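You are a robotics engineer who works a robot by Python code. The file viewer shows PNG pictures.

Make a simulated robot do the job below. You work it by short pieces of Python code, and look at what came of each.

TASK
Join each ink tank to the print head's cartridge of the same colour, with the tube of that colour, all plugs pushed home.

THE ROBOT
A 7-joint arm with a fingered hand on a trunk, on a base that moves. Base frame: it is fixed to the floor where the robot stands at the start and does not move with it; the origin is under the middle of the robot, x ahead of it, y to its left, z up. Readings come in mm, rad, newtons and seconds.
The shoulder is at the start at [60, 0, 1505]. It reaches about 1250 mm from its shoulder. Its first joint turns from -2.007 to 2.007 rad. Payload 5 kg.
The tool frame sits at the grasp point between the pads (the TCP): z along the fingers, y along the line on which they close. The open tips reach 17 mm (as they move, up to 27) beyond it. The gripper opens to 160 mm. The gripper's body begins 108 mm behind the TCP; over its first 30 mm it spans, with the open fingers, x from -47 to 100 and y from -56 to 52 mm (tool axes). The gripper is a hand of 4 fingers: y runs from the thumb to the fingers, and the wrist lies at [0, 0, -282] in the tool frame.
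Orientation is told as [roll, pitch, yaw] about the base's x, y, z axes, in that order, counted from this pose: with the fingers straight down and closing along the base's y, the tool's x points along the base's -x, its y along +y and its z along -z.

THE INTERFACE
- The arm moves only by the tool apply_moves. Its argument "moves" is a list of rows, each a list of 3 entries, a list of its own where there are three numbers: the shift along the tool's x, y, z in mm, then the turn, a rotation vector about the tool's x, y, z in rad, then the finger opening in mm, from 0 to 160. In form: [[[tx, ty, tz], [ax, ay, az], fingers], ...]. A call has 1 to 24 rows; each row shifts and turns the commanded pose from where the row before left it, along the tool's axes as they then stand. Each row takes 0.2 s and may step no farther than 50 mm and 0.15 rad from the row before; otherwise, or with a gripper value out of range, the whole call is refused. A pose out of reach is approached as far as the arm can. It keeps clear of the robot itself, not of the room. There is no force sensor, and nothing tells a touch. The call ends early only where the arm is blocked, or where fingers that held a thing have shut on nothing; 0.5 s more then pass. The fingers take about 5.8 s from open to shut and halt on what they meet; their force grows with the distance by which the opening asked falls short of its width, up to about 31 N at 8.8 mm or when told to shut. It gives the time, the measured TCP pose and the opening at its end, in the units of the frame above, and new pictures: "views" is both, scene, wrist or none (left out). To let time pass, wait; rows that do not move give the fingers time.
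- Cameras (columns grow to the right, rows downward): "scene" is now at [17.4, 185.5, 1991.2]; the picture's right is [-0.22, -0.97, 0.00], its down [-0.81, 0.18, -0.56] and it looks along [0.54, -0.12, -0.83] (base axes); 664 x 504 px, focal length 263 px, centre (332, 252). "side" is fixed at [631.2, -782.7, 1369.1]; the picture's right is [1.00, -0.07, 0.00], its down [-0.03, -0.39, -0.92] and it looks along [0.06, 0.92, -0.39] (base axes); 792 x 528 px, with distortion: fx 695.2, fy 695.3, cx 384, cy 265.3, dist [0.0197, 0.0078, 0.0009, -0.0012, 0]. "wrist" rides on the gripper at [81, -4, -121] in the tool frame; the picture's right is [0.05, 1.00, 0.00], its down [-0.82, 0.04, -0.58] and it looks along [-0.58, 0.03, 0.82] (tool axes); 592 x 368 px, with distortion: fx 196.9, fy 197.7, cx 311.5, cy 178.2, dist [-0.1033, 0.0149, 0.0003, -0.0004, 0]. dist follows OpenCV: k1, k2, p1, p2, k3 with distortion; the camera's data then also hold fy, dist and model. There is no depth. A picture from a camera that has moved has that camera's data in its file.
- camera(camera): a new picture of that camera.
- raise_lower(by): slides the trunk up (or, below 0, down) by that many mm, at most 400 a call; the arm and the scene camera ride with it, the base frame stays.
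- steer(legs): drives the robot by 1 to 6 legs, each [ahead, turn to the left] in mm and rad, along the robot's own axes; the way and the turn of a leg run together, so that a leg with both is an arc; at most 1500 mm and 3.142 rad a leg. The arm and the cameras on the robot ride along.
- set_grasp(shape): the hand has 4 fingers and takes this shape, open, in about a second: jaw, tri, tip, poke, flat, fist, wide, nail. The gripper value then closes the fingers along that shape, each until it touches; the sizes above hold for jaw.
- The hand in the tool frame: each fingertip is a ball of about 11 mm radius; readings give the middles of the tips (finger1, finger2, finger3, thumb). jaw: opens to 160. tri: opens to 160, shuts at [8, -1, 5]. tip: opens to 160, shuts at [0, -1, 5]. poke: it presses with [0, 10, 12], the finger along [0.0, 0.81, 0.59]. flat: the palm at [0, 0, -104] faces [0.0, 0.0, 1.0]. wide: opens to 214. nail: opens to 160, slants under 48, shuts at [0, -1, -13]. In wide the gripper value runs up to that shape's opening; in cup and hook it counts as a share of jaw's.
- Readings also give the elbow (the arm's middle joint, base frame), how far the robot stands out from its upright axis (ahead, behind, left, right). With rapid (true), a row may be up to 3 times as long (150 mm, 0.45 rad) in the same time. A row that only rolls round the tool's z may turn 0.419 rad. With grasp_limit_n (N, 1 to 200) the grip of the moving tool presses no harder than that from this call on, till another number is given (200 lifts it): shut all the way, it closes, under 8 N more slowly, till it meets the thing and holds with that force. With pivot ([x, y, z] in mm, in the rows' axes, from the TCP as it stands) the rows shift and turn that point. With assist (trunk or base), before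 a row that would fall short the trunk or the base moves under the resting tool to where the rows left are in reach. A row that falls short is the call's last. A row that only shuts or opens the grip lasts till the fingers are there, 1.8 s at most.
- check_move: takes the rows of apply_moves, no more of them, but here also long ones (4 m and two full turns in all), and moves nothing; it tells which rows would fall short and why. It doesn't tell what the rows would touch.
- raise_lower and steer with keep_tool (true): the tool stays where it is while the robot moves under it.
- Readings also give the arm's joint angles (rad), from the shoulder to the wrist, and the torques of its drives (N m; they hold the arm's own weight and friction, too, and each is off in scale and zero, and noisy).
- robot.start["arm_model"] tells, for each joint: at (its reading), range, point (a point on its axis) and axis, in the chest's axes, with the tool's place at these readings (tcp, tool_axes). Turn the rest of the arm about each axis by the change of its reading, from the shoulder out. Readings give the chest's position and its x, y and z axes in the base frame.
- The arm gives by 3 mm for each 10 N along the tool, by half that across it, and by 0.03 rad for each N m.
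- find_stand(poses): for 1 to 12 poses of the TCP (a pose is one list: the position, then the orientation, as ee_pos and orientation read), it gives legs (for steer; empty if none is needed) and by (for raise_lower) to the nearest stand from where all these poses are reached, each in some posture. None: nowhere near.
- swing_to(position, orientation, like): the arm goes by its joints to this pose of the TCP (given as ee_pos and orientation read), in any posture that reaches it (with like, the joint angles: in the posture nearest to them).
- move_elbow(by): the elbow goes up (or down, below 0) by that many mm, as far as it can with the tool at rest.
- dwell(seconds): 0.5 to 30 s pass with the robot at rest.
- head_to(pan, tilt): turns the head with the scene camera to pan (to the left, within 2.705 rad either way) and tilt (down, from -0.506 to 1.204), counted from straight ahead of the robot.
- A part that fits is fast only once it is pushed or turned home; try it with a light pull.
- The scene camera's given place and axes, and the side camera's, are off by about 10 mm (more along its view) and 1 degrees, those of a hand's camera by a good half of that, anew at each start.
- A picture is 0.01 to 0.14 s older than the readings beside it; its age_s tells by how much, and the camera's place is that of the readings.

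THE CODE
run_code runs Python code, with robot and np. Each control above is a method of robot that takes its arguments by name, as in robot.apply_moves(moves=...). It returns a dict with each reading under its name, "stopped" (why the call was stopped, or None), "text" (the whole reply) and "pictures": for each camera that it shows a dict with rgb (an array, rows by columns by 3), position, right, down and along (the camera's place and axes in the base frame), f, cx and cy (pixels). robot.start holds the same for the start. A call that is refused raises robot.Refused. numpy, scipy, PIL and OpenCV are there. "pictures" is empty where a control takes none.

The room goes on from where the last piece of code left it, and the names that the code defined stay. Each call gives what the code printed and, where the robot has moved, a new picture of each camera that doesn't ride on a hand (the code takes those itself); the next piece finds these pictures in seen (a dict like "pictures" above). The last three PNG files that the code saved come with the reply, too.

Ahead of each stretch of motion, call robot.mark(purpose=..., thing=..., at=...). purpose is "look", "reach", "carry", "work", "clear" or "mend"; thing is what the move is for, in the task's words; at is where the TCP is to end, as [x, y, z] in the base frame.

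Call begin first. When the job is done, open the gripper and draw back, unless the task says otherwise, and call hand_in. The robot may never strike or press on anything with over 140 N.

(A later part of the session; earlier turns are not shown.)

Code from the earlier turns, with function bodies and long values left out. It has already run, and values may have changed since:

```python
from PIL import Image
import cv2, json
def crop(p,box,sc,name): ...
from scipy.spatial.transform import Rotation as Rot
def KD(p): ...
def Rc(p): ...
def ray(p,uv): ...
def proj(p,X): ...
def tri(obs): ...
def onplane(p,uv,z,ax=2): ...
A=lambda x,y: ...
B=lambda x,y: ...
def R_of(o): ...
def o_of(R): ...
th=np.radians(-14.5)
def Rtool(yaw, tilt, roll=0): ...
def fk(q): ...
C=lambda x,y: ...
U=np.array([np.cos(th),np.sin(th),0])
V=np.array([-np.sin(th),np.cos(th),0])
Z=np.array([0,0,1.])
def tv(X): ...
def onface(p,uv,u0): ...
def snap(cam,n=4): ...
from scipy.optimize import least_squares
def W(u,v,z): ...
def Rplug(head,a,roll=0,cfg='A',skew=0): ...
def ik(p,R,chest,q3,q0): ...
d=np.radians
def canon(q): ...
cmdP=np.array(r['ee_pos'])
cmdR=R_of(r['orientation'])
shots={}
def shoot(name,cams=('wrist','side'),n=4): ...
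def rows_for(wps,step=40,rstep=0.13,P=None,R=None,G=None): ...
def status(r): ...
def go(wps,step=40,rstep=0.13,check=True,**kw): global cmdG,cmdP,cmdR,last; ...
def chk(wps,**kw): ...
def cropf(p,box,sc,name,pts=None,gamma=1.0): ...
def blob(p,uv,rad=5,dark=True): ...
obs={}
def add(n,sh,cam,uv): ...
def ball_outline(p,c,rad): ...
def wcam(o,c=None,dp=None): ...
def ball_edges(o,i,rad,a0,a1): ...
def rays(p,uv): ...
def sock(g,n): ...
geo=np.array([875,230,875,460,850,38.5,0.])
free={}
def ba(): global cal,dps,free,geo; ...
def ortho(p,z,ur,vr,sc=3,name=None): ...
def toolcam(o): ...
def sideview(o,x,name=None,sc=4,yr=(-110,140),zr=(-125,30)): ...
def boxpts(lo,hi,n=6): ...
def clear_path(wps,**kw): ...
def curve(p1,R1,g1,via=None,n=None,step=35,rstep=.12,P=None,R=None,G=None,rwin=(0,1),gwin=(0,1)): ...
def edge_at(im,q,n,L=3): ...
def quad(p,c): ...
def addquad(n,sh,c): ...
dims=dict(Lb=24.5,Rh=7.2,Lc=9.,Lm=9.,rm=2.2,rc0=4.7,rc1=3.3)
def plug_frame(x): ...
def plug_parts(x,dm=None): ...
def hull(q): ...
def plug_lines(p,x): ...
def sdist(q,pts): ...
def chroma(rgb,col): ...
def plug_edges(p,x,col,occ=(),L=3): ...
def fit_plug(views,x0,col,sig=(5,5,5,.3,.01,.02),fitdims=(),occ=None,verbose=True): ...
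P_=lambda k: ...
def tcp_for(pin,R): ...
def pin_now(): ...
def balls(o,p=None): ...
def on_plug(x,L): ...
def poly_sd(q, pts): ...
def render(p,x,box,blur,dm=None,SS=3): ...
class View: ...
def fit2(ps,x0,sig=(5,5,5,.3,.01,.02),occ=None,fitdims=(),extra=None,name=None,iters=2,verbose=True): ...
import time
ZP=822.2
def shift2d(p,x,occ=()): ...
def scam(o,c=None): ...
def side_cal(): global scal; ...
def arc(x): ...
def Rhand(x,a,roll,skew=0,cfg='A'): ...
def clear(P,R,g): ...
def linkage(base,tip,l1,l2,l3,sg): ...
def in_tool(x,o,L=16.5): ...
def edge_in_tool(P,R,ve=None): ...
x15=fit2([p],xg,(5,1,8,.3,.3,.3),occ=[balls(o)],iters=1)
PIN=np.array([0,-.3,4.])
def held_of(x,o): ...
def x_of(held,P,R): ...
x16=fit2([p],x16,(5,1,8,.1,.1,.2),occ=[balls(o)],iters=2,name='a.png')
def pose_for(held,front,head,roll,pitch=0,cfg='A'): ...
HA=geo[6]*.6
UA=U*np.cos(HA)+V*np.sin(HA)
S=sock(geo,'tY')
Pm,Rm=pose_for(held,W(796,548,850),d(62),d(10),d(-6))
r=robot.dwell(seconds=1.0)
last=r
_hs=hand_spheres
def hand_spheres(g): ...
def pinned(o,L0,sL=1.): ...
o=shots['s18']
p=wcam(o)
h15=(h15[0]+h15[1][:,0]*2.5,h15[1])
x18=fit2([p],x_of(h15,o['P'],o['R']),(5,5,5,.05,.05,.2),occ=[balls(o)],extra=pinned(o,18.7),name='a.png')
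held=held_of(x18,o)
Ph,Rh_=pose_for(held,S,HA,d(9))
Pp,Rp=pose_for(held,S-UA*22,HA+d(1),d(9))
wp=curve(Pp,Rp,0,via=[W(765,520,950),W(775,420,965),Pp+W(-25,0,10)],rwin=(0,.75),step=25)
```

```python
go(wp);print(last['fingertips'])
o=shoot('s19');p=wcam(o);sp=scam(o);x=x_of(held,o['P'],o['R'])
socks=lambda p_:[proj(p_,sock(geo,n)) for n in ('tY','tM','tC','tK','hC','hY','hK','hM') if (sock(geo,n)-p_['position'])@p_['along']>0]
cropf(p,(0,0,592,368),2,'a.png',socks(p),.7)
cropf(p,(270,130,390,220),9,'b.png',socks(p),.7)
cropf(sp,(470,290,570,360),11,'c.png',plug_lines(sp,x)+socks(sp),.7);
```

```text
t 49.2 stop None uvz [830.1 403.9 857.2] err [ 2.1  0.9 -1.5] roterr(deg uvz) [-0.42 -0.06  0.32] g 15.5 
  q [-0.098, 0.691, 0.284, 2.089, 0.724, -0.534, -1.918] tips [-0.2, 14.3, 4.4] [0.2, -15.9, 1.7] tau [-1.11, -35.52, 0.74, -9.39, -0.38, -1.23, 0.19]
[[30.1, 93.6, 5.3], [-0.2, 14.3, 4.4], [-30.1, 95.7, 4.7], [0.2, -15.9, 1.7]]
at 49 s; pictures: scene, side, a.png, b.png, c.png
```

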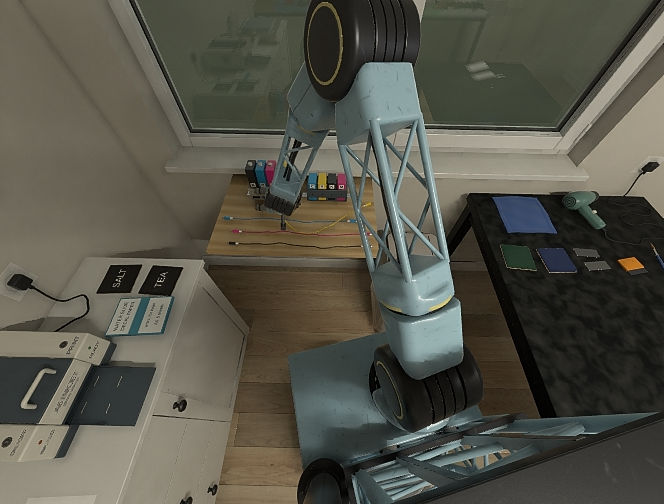

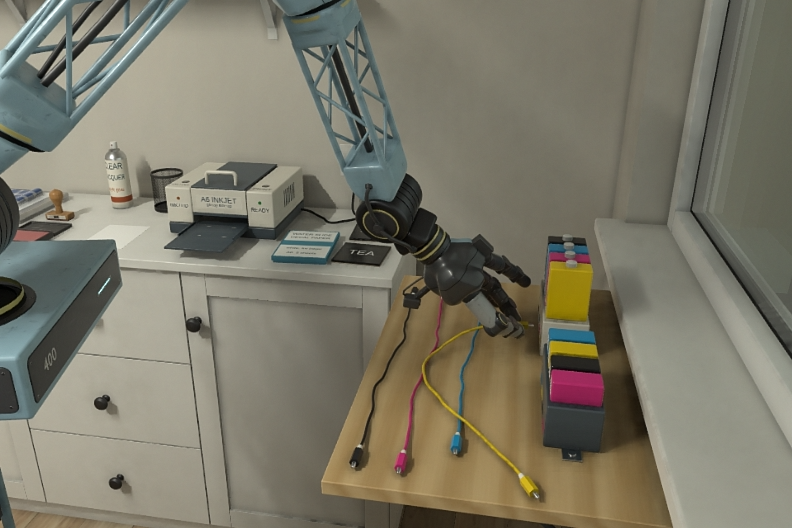

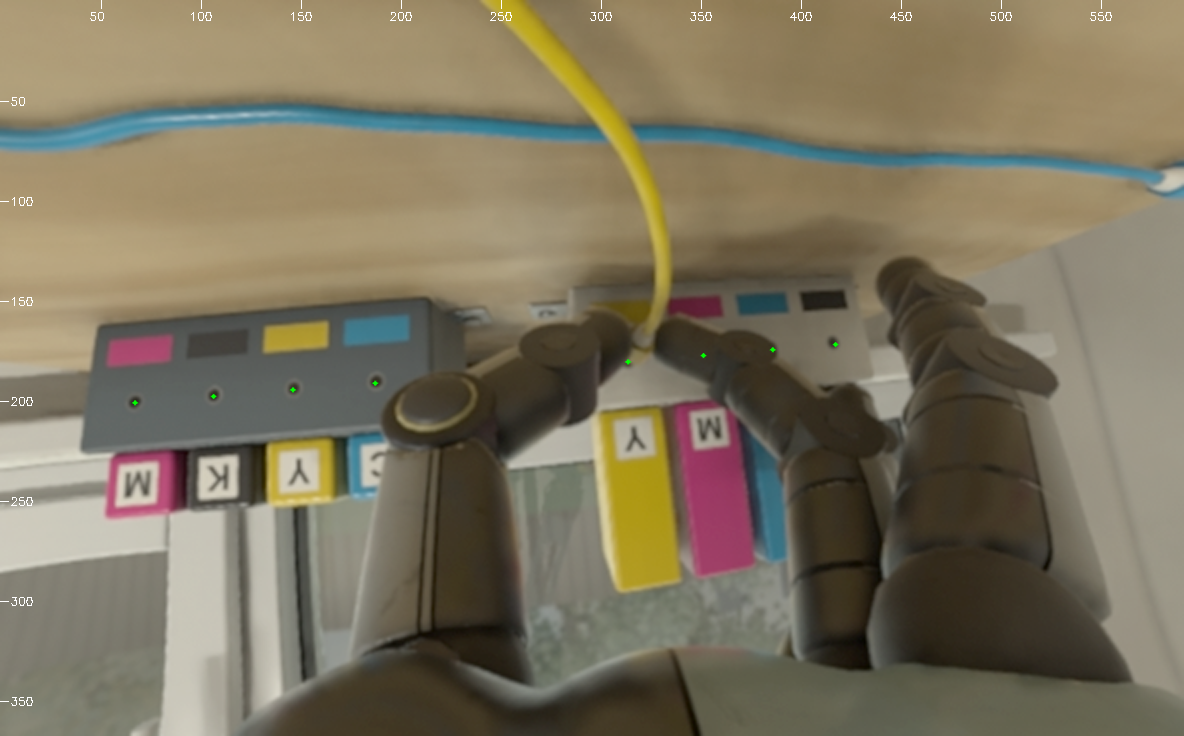

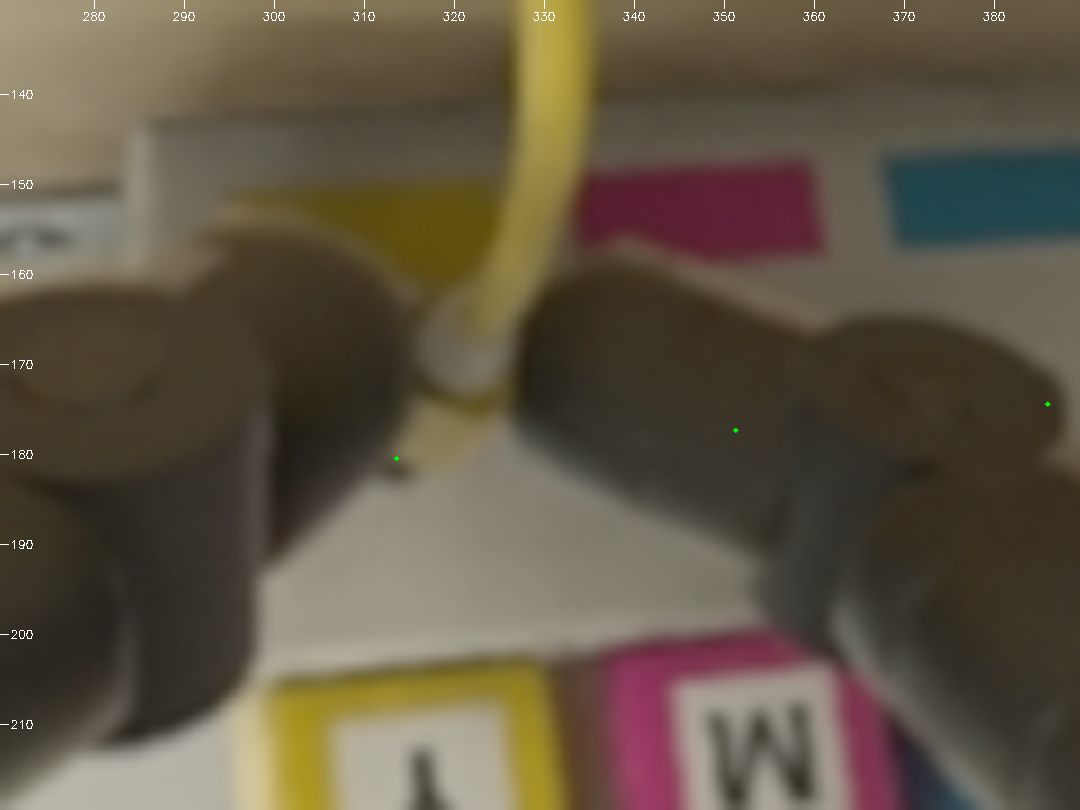

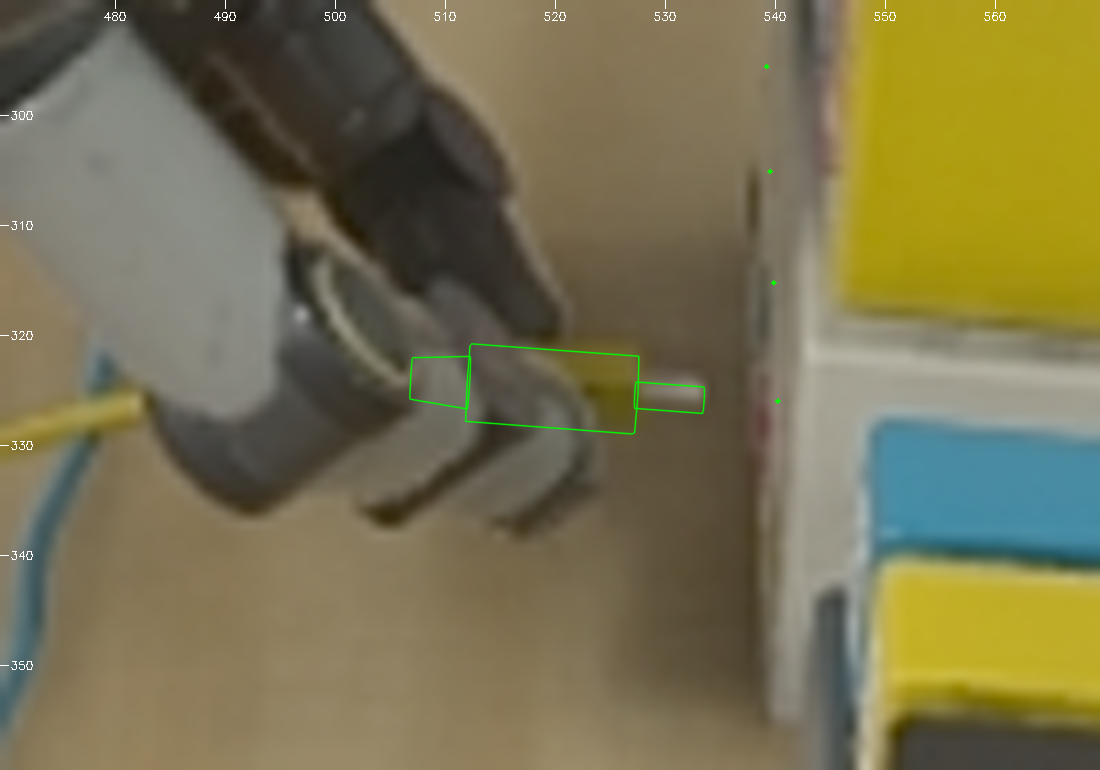

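```python
def label_pts(n):
    if 'L'+n+'0' in free: return np.array([free['L'+n+str(i)] for i in range(4)])
    c=sock(geo,n)+4.5*U+36.8*Z;return np.array([c+a*9.35*V+b*9.35*Z for a,b in ((-1,-1),(1,-1),(1,1),(-1,1))])
for sh,ns in [('s2',['tY','tM','hY','hK','hM']),('s1',['hY','hK']),('s18',['tM']),('s19',['tY','tM','hY','hK','hM'])]:
    for n in ns: addquad('L'+n,sh,proj(P_(sh),label_pts(n)))
for sh,ns,rad in [('s19',['hM','hK','hY','hC','tK'],4),('s18',['tM'],10),('s18',['tC'],7)]:
    for n in ns:
        uv=blob(shots[sh]['wrist'],proj(P_(sh),sock(geo,n)),rad);add(n,sh,'wrist',blob(shots[sh]['wrist'],uv,rad))
t0=time.time();ba();print(time.time()-t0)
o=shots['s19'];
def fixpose(o,dp): o['P']=o['P']+dp[:3];o['R']=Rot.from_rotvec(dp[3:]).as_matrix()@o['R']
o=dict(o);fixpose(o,dps['s19']);p=wcam(o);sp=scam(o);S=sock(geo,'tY')
print([tv(label_pts(n).mean(0)).round(1) for n in ('tK','tC','tM','tY','hC','hY','hK','hM')])
x=x_of(held,o['P'],o['R'])
def tiperr(x,S):
    t=tv(on_plug(x,-dims['Lm'])-S);print('tip-socket',t.round(2),'front-socket',(x[:3]-tv(S)).round(2),'head,pitch',np.degrees(x[3:5]).round(1));return t
tiperr(x,S)
ims=[]
for k in ('s15','s16','s17','s18','s19'):
    oo=shots[k];pp=wcam(oo);ims.append(np.vstack([cropf(pp,(306,154,336,190),10,None,None,.6),cropf(pp,(306,154,336,190),10,None,plug_lines(pp,x_of(held,oo['P'],oo['R'])),.6)]))
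Image.fromarray(np.hstack(ims)).save('a.png')
cropf(sp,(510,312,550,340),28,'c.png',plug_lines(sp,x)+socks(sp),.6);
```

```text
LtY s2 0.4
LtM s2 0.2
LhY s2 1.0
LhK s2 1.3
LhM s2 5.0
LhY s1 0.3
LhK s1 0.3
LtM s18 3.0
LtY s19 0.9
LtM s19 0.9
LhY s19 0.3
LhK s19 0.7
LhM s19 1.2
s1 rms 0.08 dp [-0.15  0.07  0.25] [ 0.03 -0.02 -0.  ]
s18 rms 0.14 dp [-0.28  0.52 -0.71] [0.01 0.05 0.03]
s19 rms 0.31 dp [-0.39 -0.25  0.78] [ 0.11 -0.02  0.12]
s2 rms 0.25 dp [ 0.26  0.38 -0.11] [-0.05 -0.02 -0.02]
s3 rms 0.09 dp [ 0.45 -0.51 -0.1 ] [ 0. -0.  0.]
s7 rms 0.07 dp [ 0.1  -0.2  -0.11] [ 0.02  0.02 -0.01]
 ball s0 1 21 -0.19 0.72
 ball s0 3 18 0.53 0.41
 ball s2 1 18 -0.2 1.01
 ball s2 3 17 -0.06 0.28
 ball s3 1 20 0.42 0.17
 ball s3 3 17 -0.3 0.6
cal [ 2.844 -5.472 -1.142  0.012 -0.013  0.006] +- [0.295 0.311 0.245 0.001 0.002 0.001]
geo [871.255 230.26  872.299 460.96  855.337  38.088  -0.008] +- [0.58  0.37  0.333 0.225 0.254 0.086 0.003]
0.6821095943450928
[array([876.8, 518.2, 892.4]), array([876.3, 479.9, 892.5]), array([876.7, 441.9, 892.4]), array([876.3, 403.8, 892.5]), array([875.6, 287.3, 892.5]), array([875.3, 249.3, 892.5]), array([874.8, 211.4, 892.4]), array([877.5, 170.2, 892. ])]
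tip-socket [-11.38   1.23  -0.39] front-socket [-20.98   1.04  -0.4 ] head,pitch [1.1 0. ]
at 49 s; pictures: a.png, c.png
```

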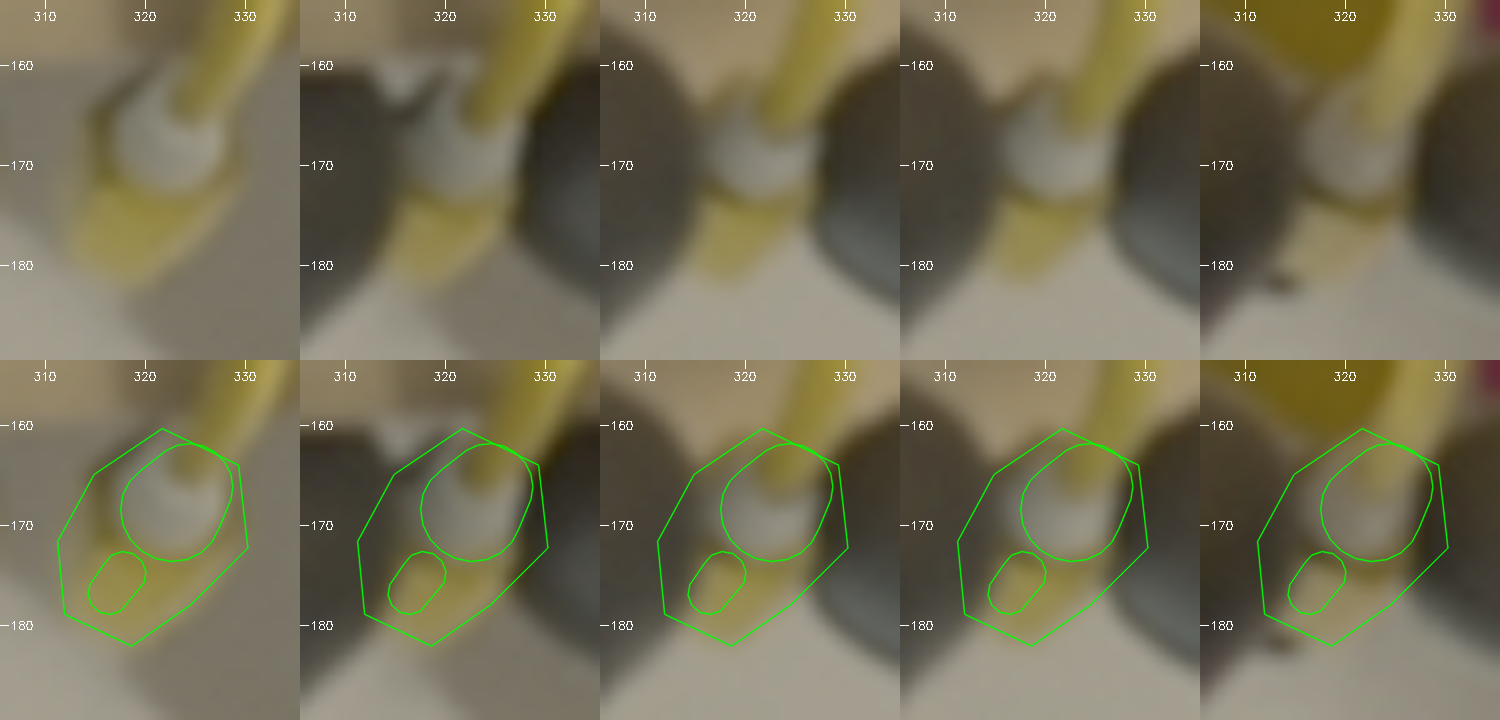

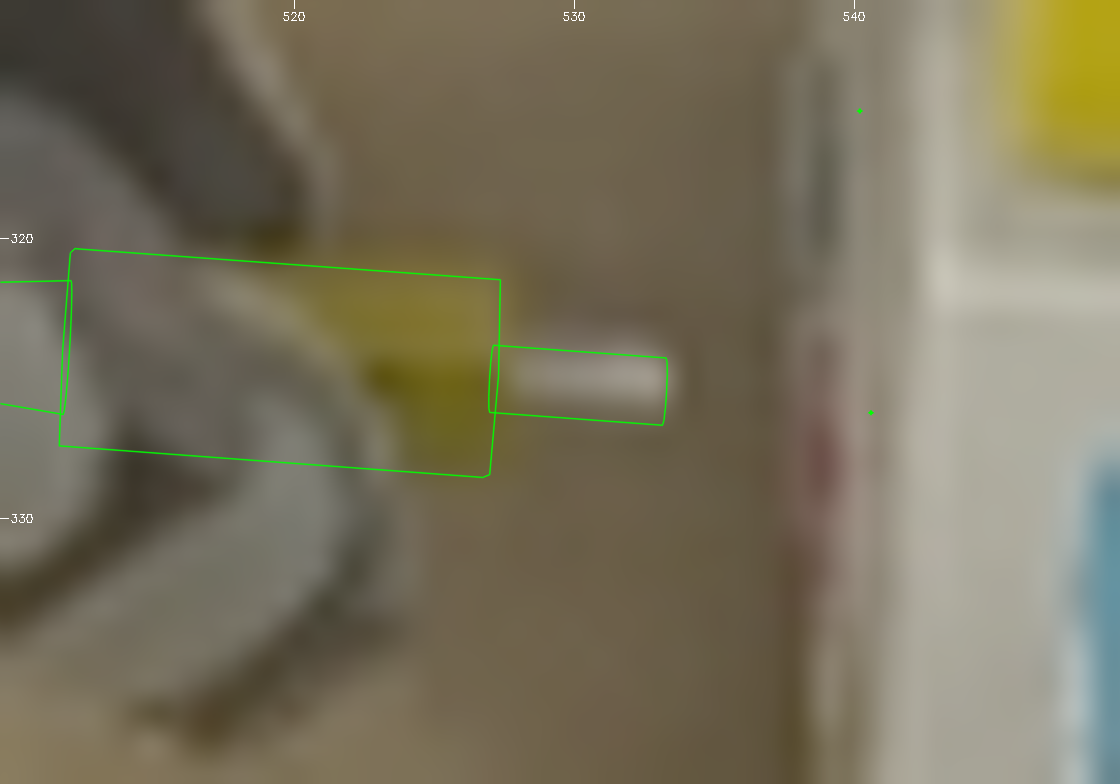

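```python
for i in range(4): del obs['LhM%d'%i];del free['LhM%d'%i]
ba();S=sock(geo,'tY')
import io,contextlib
def hand_mask(o):
    p=wcam(o);S_,N=hand_spheres(max(8,o['tips'][1][1]-o['tips'][3][1]-23));m=np.zeros(p['rgb'].shape[:2],np.uint8)
    for nm,i in (('idle+',0),('idle-',2)):
        t=np.linspace(0,1,12)[:,None];S_[N==nm,:3]=np.array([o['tips'][i][0],32,-104])*(1-t)+o['tips'][i]*t
    for s_,n in zip(S_,N):
        if n[:4] in('thum','knuc','fing','idle'):
            c=o['P']+o['R']@s_[:3]
            if (c-p['position'])@p['along']>45: cv2.fillConvexPoly(m,np.clip(ball_outline(p,c,s_[3]+.5),-2000,2000).astype(np.int32),1)
    return m
def locate(name,skip=(),verbose=True):
    """pose of a shot refined on sockets and labels"""
    o=dict(shots[name]);m=cv2.distanceTransform(1-hand_mask(o),cv2.DIST_L2,3);dp=np.zeros(6)
    def ok(uv,mg):
        uv=np.atleast_2d(uv);return all(6<u<585 and 6<v<330 and m[int(v),int(u)]>mg for u,v in uv)
    for it in range(2):
        p=wcam(o,dp=dp);X=[];Q=[];used=[]
        for n in ('tY','tM','tC','tK','hC','hY','hK','hM'):
            c=sock(geo,n);dv=c-p['position'];D=np.linalg.norm(dv)
            if dv@p['along']<.45*D or dv@U<.25*D: continue
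            uv=proj(p,c);rad=int(np.clip(900/(dv@p['along']),4,10))
            if n not in skip and ok(uv,rad+1) and rad<uv[0]<590-rad and rad<uv[1]:
                q=blob(p,uv,rad)
                if np.linalg.norm(q-uv)<(4 if it==0 else 1): X.append(c);Q.append(q);used.append(n)
            L=label_pts(n);uv=proj(p,L)
            if ok(uv,3):
                q=quad(p,uv)
                if np.abs(q-uv).max()<(4 if it==0 else 1.3): X+=list(L);Q+=list(q);used.append('L'+n)
        if not X: print('no marks');return o
        r_=least_squares(lambda z:np.r_[(proj(wcam(o,dp=z),X)-np.array(Q)).ravel()/.25,z[:3]/.8,z[3:]/.002],dp,x_scale='jac',loss='soft_l1');dp=r_.x
    if verbose: print('located',used,'dp',tv(dp[:3]).round(2),np.degrees(tv(dp[3:])).round(2),'rms',round(.25*np.sqrt(np.mean(r_.fun[:-6]**2)),2))
    fixpose(o,dp);return o
o=locate('s19',skip=('tY',))
x=x_of(held,o['P'],o['R']);x[3]+=d(1.8);x[0]+=.3;x[2]+=.15;held=held_of(x,o);tiperr(x,S);in_tool(x,o)
def aim(o,front,head,roll,pitch=0,cfg='A'):
    P1,R1=pose_for(held,front,head,roll,pitch,cfg);return cmdP+(P1-o['P']),R1@o['R'].T@cmdR
def front_for(S,gap,head): return S-UA*gap-dims['Lm']*(U*np.cos(head)+V*np.sin(head))
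hd=HA+d(2)
P1,R1=aim(o,front_for(S,2,hd),hd,d(9));print(tv(P1-cmdP))
go(curve(P1,R1,0,n=4))
shoot('s20');o=locate('s20',skip=('tY',));x=x_of(held,o['P'],o['R']);tiperr(x,S)
def show(o,x,nm='a.png'):
    p=wcam(o);sp=scam(o);c=proj(sp,on_plug(x,0)).astype(int)
    a=[cropf(p,(295,145,345,200),10,None,l,.6) for l in (None,plug_lines(p,x)+socks(p))]
    b=[cropf(sp,(c[0]-28,c[1]-25,c[0]+22,c[1]+20),10,None,l,.6) for l in (None,plug_lines(sp,x)+socks(sp))]
    Image.fromarray(np.vstack([np.hstack(a),np.hstack(b)])).save(nm)
show(o,x)
```

```text
s1 rms 0.07 dp [-0.15  0.06  0.22] [ 0.03 -0.01 -0.  ]
s18 rms 0.14 dp [-0.26  0.5  -0.74] [0.01 0.05 0.03]
s19 rms 0.11 dp [-0.25 -0.16  0.72] [ 0.07 -0.03  0.05]
s2 rms 0.1 dp [ 0.11  0.29 -0.04] [ 0.01 -0.01  0.04]
s3 rms 0.09 dp [ 0.46 -0.5  -0.08] [ 0.   -0.    0.01]
s7 rms 0.07 dp [ 0.08 -0.21 -0.07] [ 0.01  0.01 -0.01]
 ball s0 1 21 -0.19 0.73
 ball s0 3 18 0.52 0.41
 ball s2 1 18 -0.2 1.01
 ball s2 3 17 -0.07 0.28
 ball s3 1 20 0.42 0.17
 ball s3 3 17 -0.29 0.61
cal [ 2.875 -5.47  -1.141  0.012 -0.013  0.006] +- [0.295 0.311 0.245 0.001 0.002 0.001]
geo [871.313 230.233 872.342 460.945 855.296  38.108  -0.008] +- [0.581 0.37  0.333 0.226 0.254 0.086 0.003]
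located ['LtY', 'tK', 'hC', 'hY', 'LhY', 'hK', 'LhK', 'hM', 'LhM'] dp [-0.66 -0.44  0.83] [0.12 0.07 0.27] rms 0.2
tip-socket [-11.42   1.48  -0.18] front-socket [-21.     0.96  -0.18] head,pitch [ 3.1 -0. ]
L 18.7  axis offset: y -0.2 up -0.0  tilt 43.8 skew 3.5
[ 9.383 -0.735  0.173]
t 50.3 stop None uvz [838.6 404.5 857.9] err [ 1.2  2.2 -1. ] roterr(deg uvz) [-0.31  0.09  0.03] g 15.5 
  q [-0.106, 0.698, 0.271, 2.068, 0.756, -0.527, -1.922] tips [-0.2, 14.3, 4.4] [0.2, -15.9, 1.7] tau [-1.49, -36.21, -0.19, -9.67, -0.33, -1.23, 0.1]
located ['LtY', 'tC', 'tK', 'hC', 'hY', 'LhY', 'hK', 'LhK', 'hM', 'LhM'] dp [ 0.15 -1.96  0.7 ] [0.13 0.08 0.3 ] rms 0.21
tip-socket [-2.05 -0.36  0.31] front-socket [-11.64  -0.6    0.34] head,pitch [ 1.4 -0.2]
at 50 s; pictures: scene, side, a.png
```

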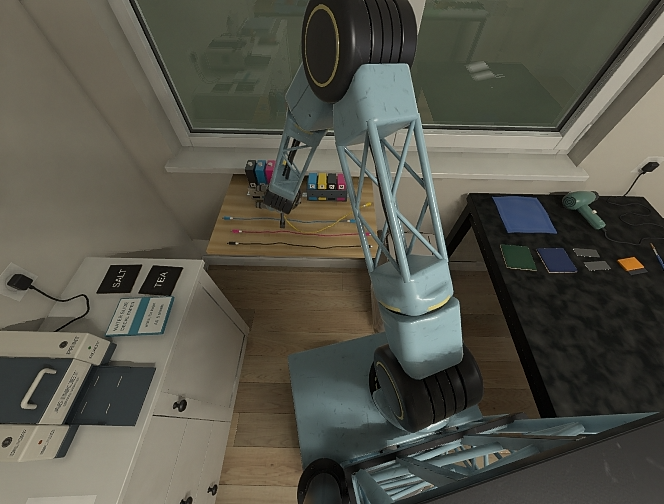

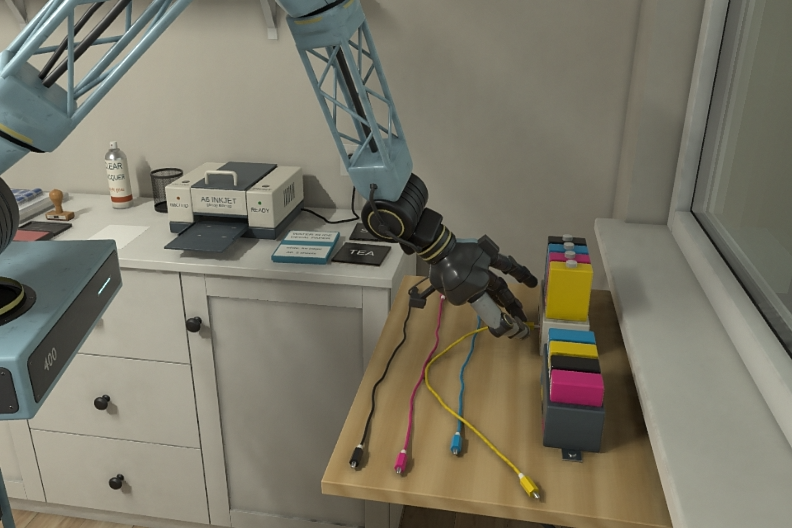

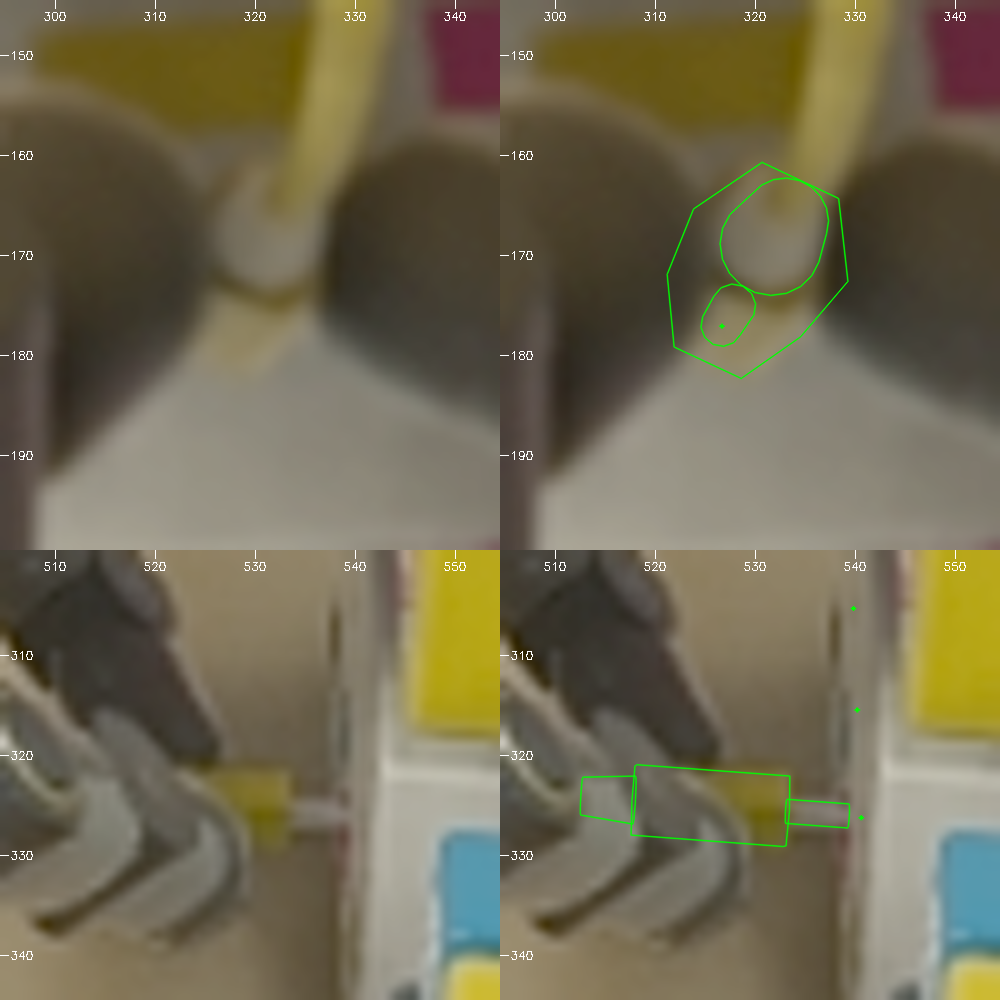

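```python
P1=cmdP+UA*8+V*.3-Z*.2
robot.mark(purpose='work',thing='yellow tube, push the plug into the yellow tank',at=[float(x) for x in cmdP+UA*13])
go([(P1,None,0,2.1)])
shoot('s21');o=locate('s21',skip=('tY',));x=x_of(held,o['P'],o['R']);tiperr(x,S);show(o,x);print(clear(o['P'],o['R'],0),last['fingertips'])
```

```text
t 51.5 stop None uvz [844.1 402.9 858.3] err [-1.3  0.3 -0.4] roterr(deg uvz) [-0.22  0.14 -0.01] g 14.5 
  q [-0.11, 0.703, 0.264, 2.053, 0.761, -0.515, -1.929] tips [-0.2, 14.3, 4.4] [0.2, -15.9, 3.0] tau [-0.16, -38.57, -1.15, -13.37, -0.69, -2.3, 0.24]
located ['LtY', 'tC', 'hC', 'hY', 'LhY', 'hK', 'LhK', 'hM', 'LhM'] dp [ 0.26 -0.01 -0.05] [0.02 0.09 0.35] rms 0.2
tip-socket [ 3.54  0.02 -0.08] front-socket [-6.06 -0.22 -0.04] head,pitch [ 1.5 -0.2]
{'tankholder': (7.3, 'idle-'), 'tanks': (5.0, 'idle-'), 'head': (45.6, 'knuckle'), 'carts': (52.4, 'knuckle'), 'sill': (113.4, 'idle-'), 'window': (228.0, 'idle-'), 'table': (22.3, 'idle+')} [[30.1, 93.6, 5.3], [-0.2, 14.3, 4.4], [-30.1, 95.7, 4.7], [0.2, -15.9, 3.0]]
at 52 s; pictures: scene, side, a.png
```

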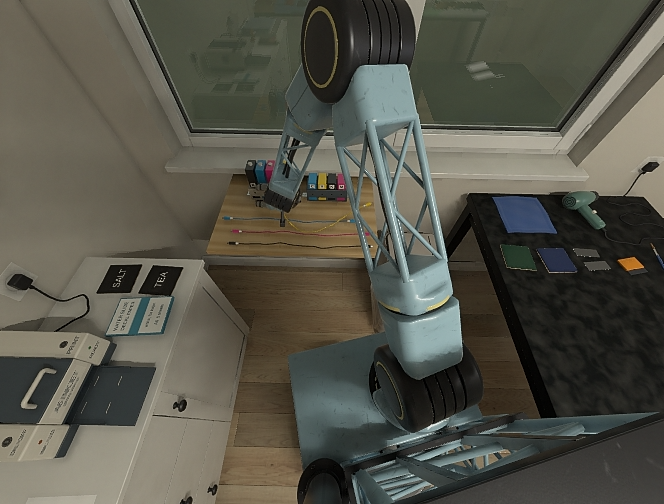

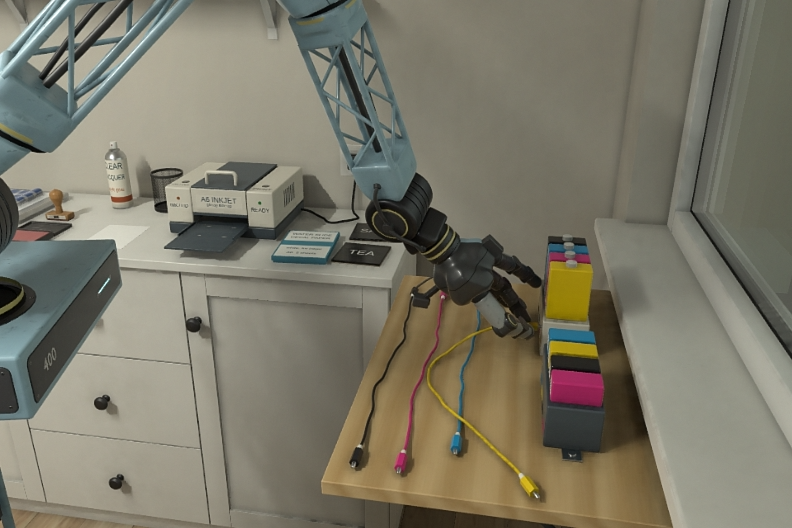

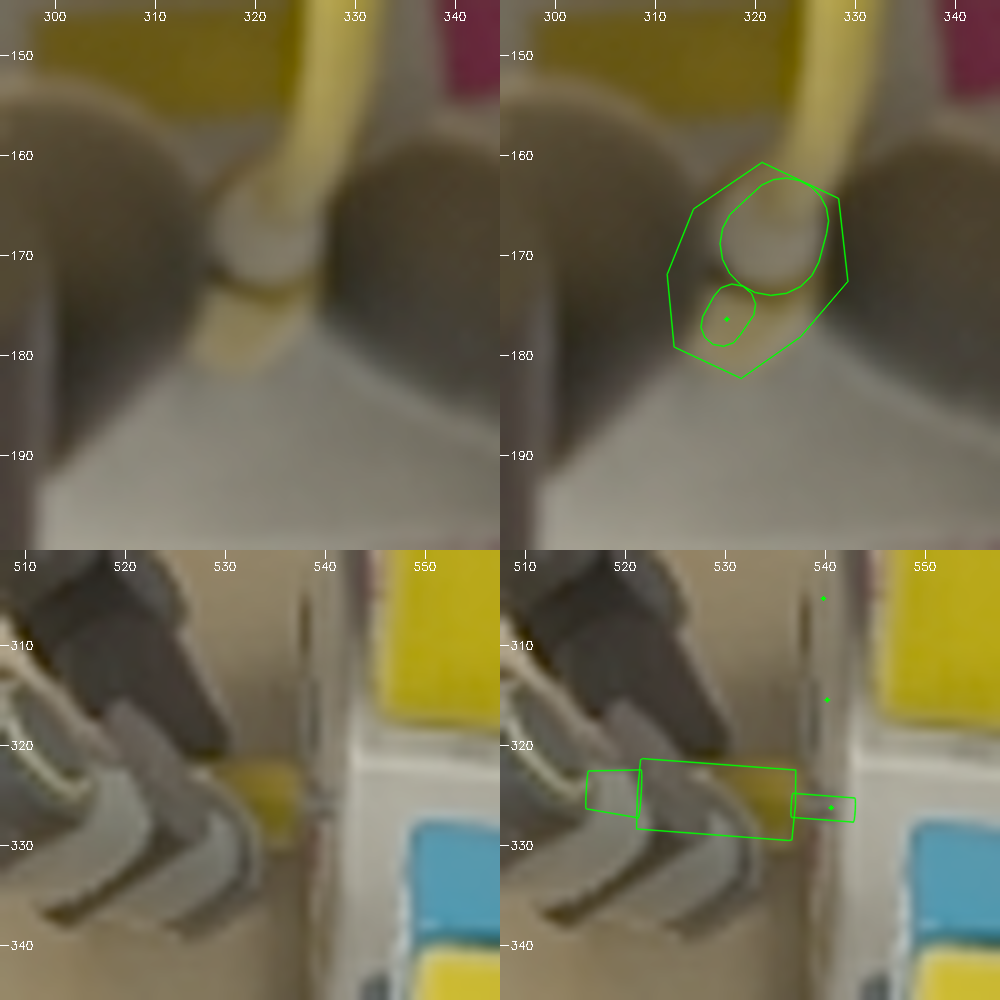

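```python
def jac(q):
    q=np.array(q);t0=fk(q)[0];return np.array([(fk(q+1e-4*np.eye(7)[i])[0]-t0)/1e-4 for i in range(7)]).T/1000
def force(r,tau0):
    J=jac(r['joint angles']);w_=1/np.array([1,1,.8,.8,.2,.2,.2]);F=np.linalg.lstsq(J.T*w_[:,None],(np.array(r['joint torques'])-tau0)*w_,rcond=None)[0];print('force on world uvz',tv(F).round(1))
tau0=np.array([-1.49,-36.21,-0.19,-9.67,-0.33,-1.23,0.1]);force(last,tau0)
R1=Rot.from_euler('z',d(1.5)).as_matrix()@cmdR
P1=tcp_for(pin_now()+UA*8.5,R1)
go([(P1,R1,0,2.2)]);force(last,tau0)
shoot('s22');o=locate('s22',skip=('tY',));x=x_of(held,o['P'],o['R']);tiperr(x,S);show(o,x);print(clear(o['P'],o['R'],0),last['fingertips'])
```

```text
force on world uvz [5.3 1.2 1.1]
t 52.8 stop None uvz [850.5 403.1 857.5] err [-3.5  0.7 -1.2] roterr(deg uvz) [-0.18  0.13 -0.15] g 14.5 
  q [-0.077, 0.709, 0.286, 2.044, 0.73, -0.501, -1.943] tips [-0.2, 14.3, 4.4] [0.2, -15.9, 3.0] tau [1.67, -39.92, -1.92, -16.53, -0.9, -3.34, 0.07]
force on world uvz [10.6  2.   1.3]
located ['LtY', 'tC', 'hC', 'hY', 'LhY', 'hK', 'LhK', 'hM'] dp [ 0.24 -0.17  0.93] [0.04 0.04 0.2 ] rms 0.14
tip-socket [9.84 0.71 0.14] front-socket [0.25 0.27 0.17] head,pitch [ 2.7 -0.2]
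{'tankholder': (4.1, 'thumb2'), 'tanks': (0.7, 'idle-'), 'head': (39.0, 'knuckle'), 'carts': (45.8, 'knuckle'), 'sill': (109.1, 'idle-'), 'window': (223.7, 'idle-'), 'table': (22.6, 'idle+')} [[30.1, 93.6, 5.3], [-0.2, 14.3, 4.4], [-30.1, 95.7, 4.7], [0.2, -15.9, 3.0]]
at 53 s; pictures: scene, side, a.png
```

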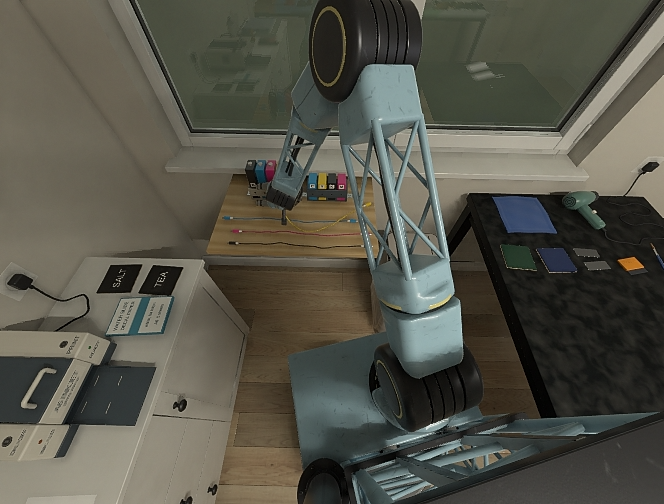

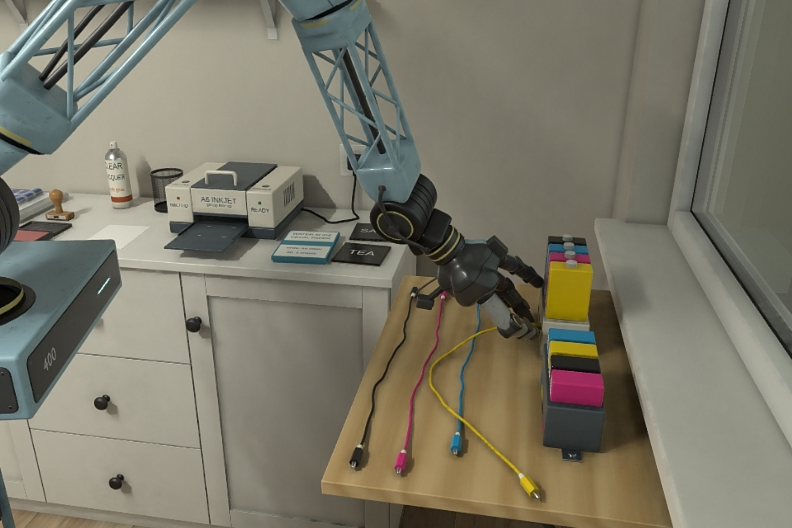

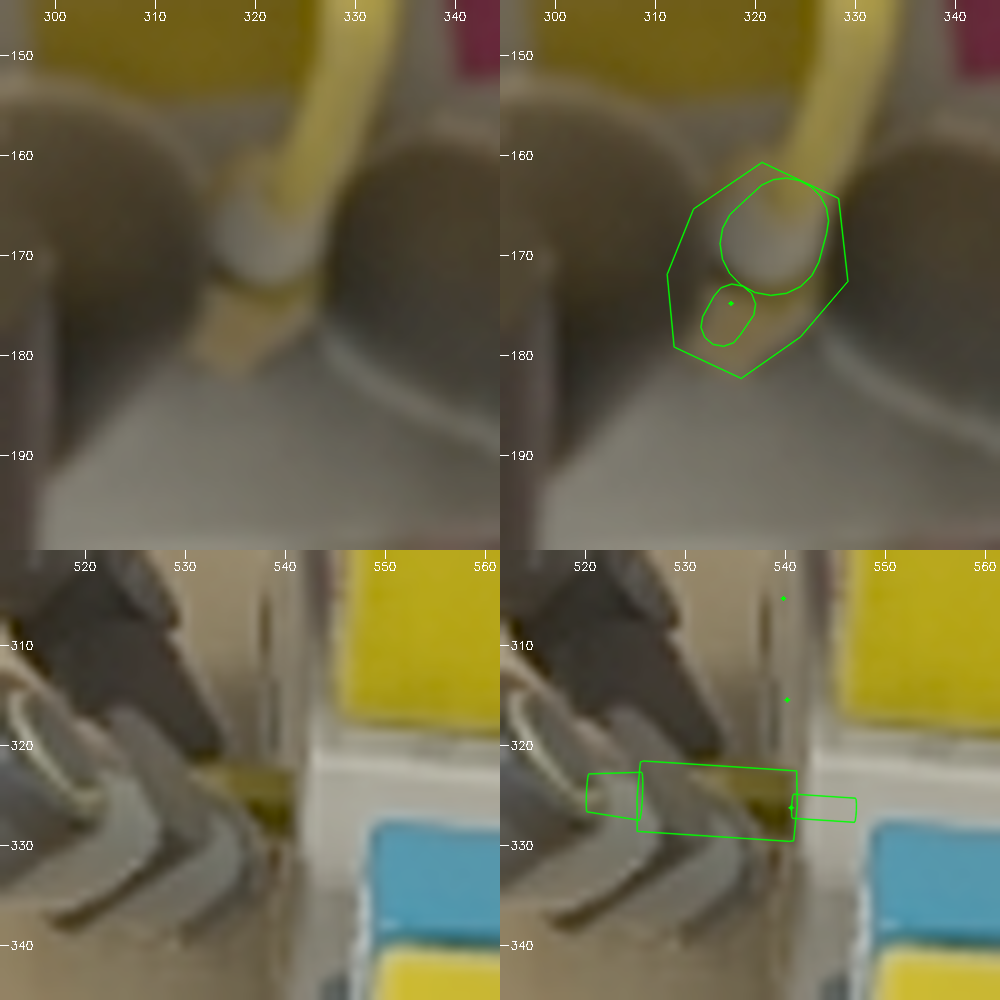

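```python
R1=Rot.from_euler('z',d(.5)).as_matrix()@cmdR
P1=tcp_for(pin_now()+UA*2.5,R1)
go([(P1,R1,0,1.3)]);force(last,tau0)
shoot('s23');o=locate('s23',skip=('tY',));x=x_of(held,o['P'],o['R']);tiperr(x,S);show(o,x);print(clear(o['P'],o['R'],0),last['fingertips'])
Image.fromarray(np.hstack([cropf(shots[k]['side'],(526,316,548,338),20,None,None,.6) for k in ('s21','s22','s23')])).save('b.png')
```

```text
t 53.4 stop None uvz [850.7 403.1 857.5] err [-5.8  0.7 -1.2] roterr(deg uvz) [-0.14  0.07 -0.15] g 14.5 
  q [-0.072, 0.71, 0.29, 2.044, 0.717, -0.503, -1.939] tips [-0.2, 14.3, 4.4] [0.2, -15.9, 3.0] tau [2.28, -40.43, -2.75, -19.2, -0.85, -4.15, 0.06]
force on world uvz [15.1  2.7  0.8]
located ['LtY', 'tC', 'hC', 'LhC', 'hY', 'LhY', 'hK', 'LhK', 'hM', 'LhM'] dp [-0.15 -0.45  1.05] [0.04 0.08 0.27] rms 0.29
tip-socket [9.63 0.8  0.27] front-socket [0.05 0.26 0.3 ] head,pitch [ 3.2 -0.1]
{'tankholder': (4.1, 'thumb2'), 'tanks': (1.8, 'idle-'), 'head': (38.4, 'knuckle'), 'carts': (45.1, 'knuckle'), 'sill': (110.3, 'idle-'), 'window': (224.8, 'idle-'), 'table': (22.8, 'idle+')} [[30.1, 93.6, 5.3], [-0.2, 14.3, 4.4], [-30.1, 95.7, 4.7], [0.2, -15.9, 3.0]]
at 53 s; pictures: scene, side, a.png, b.png
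```

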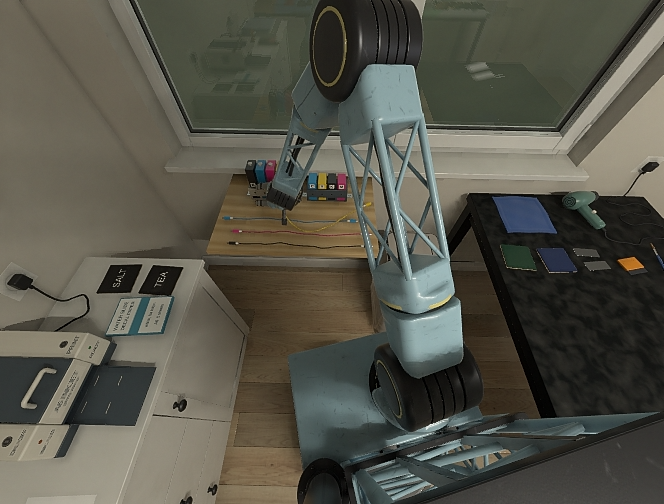

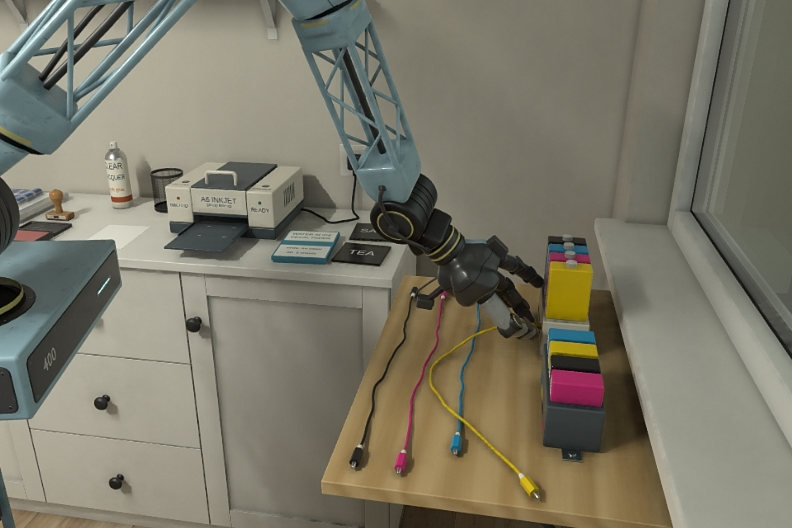

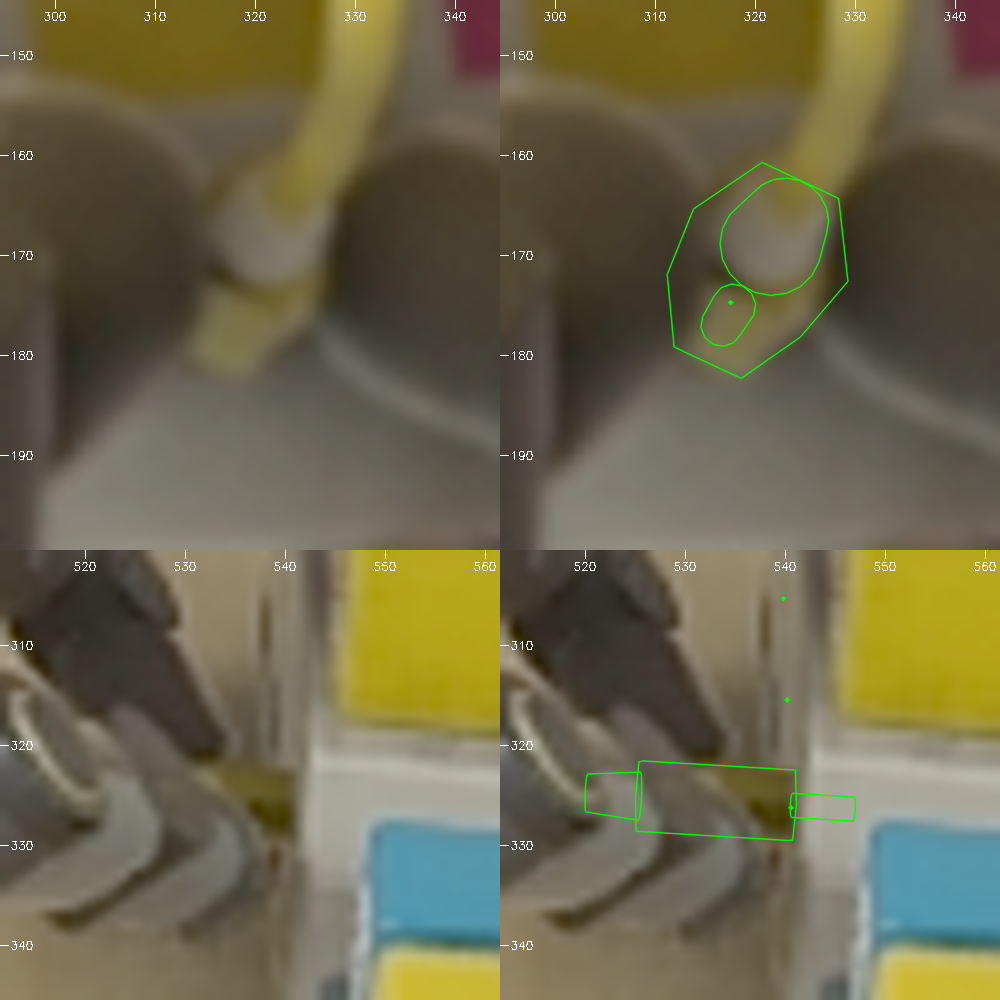

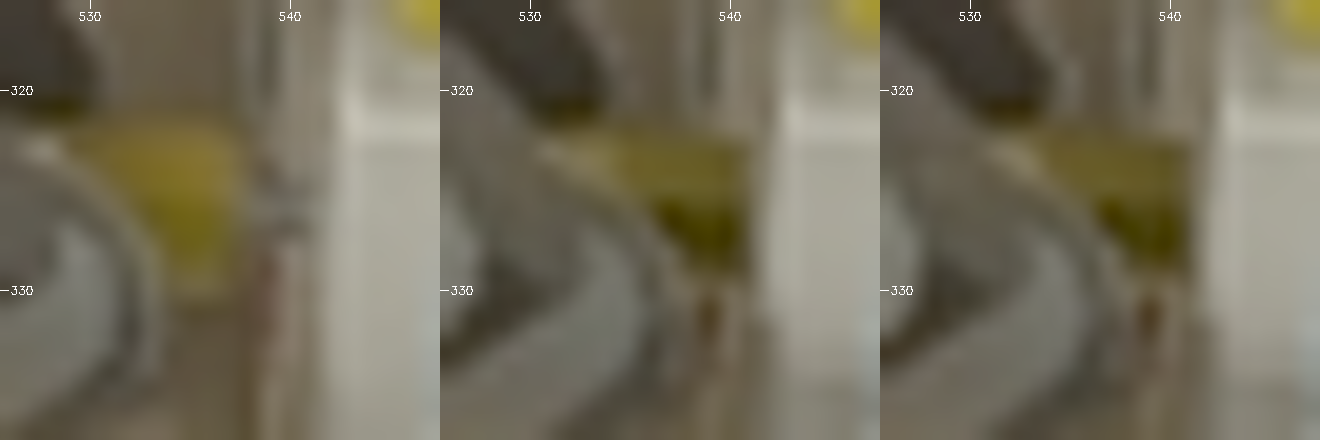

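```python
R1=Rot.from_euler('z',d(-.5)).as_matrix()@cmdR
P1=tcp_for(pin_now()-UA*8.3,R1)
go([(P1,R1,0,3)]);force(last,tau0)
shoot('s24');o=locate('s24',skip=('tY',));x=x_of(held,o['P'],o['R']);tiperr(x,S)
Image.fromarray(np.hstack([cropf(shots[k]['side'],(526,316,548,338),20,None,None,.6) for k in ('s23','s24')])).save('b.png')
sp=scam(o);ortho(sp,ZP-2,(580,900),(0,700),2,'c.png');
```

```text
t 54.1 stop None uvz [849.4 403.7 859.1] err [1.2 1.3 0.4] roterr(deg uvz) [-0.15  0.02  0.12] g 14.0 
  q [-0.073, 0.707, 0.288, 2.049, 0.719, -0.508, -1.934] tips [-0.2, 14.3, 4.4] [0.2, -15.9, 3.0] tau [-1.37, -37.17, 0.24, -10.06, -0.39, -1.3, 0.09]
force on world uvz [-0.5  0.1  1.3]
located ['LtY', 'tC', 'hC', 'hY', 'LhY', 'hK', 'LhK', 'hM', 'LhM'] dp [ 0.39 -1.31 -0.19] [0.1  0.08 0.35] rms 0.24
tip-socket [8.89 0.45 0.66] front-socket [-0.7  -0.07  0.68] head,pitch [ 3.1 -0.1]
at 54 s; pictures: scene, side, b.png, c.png
```

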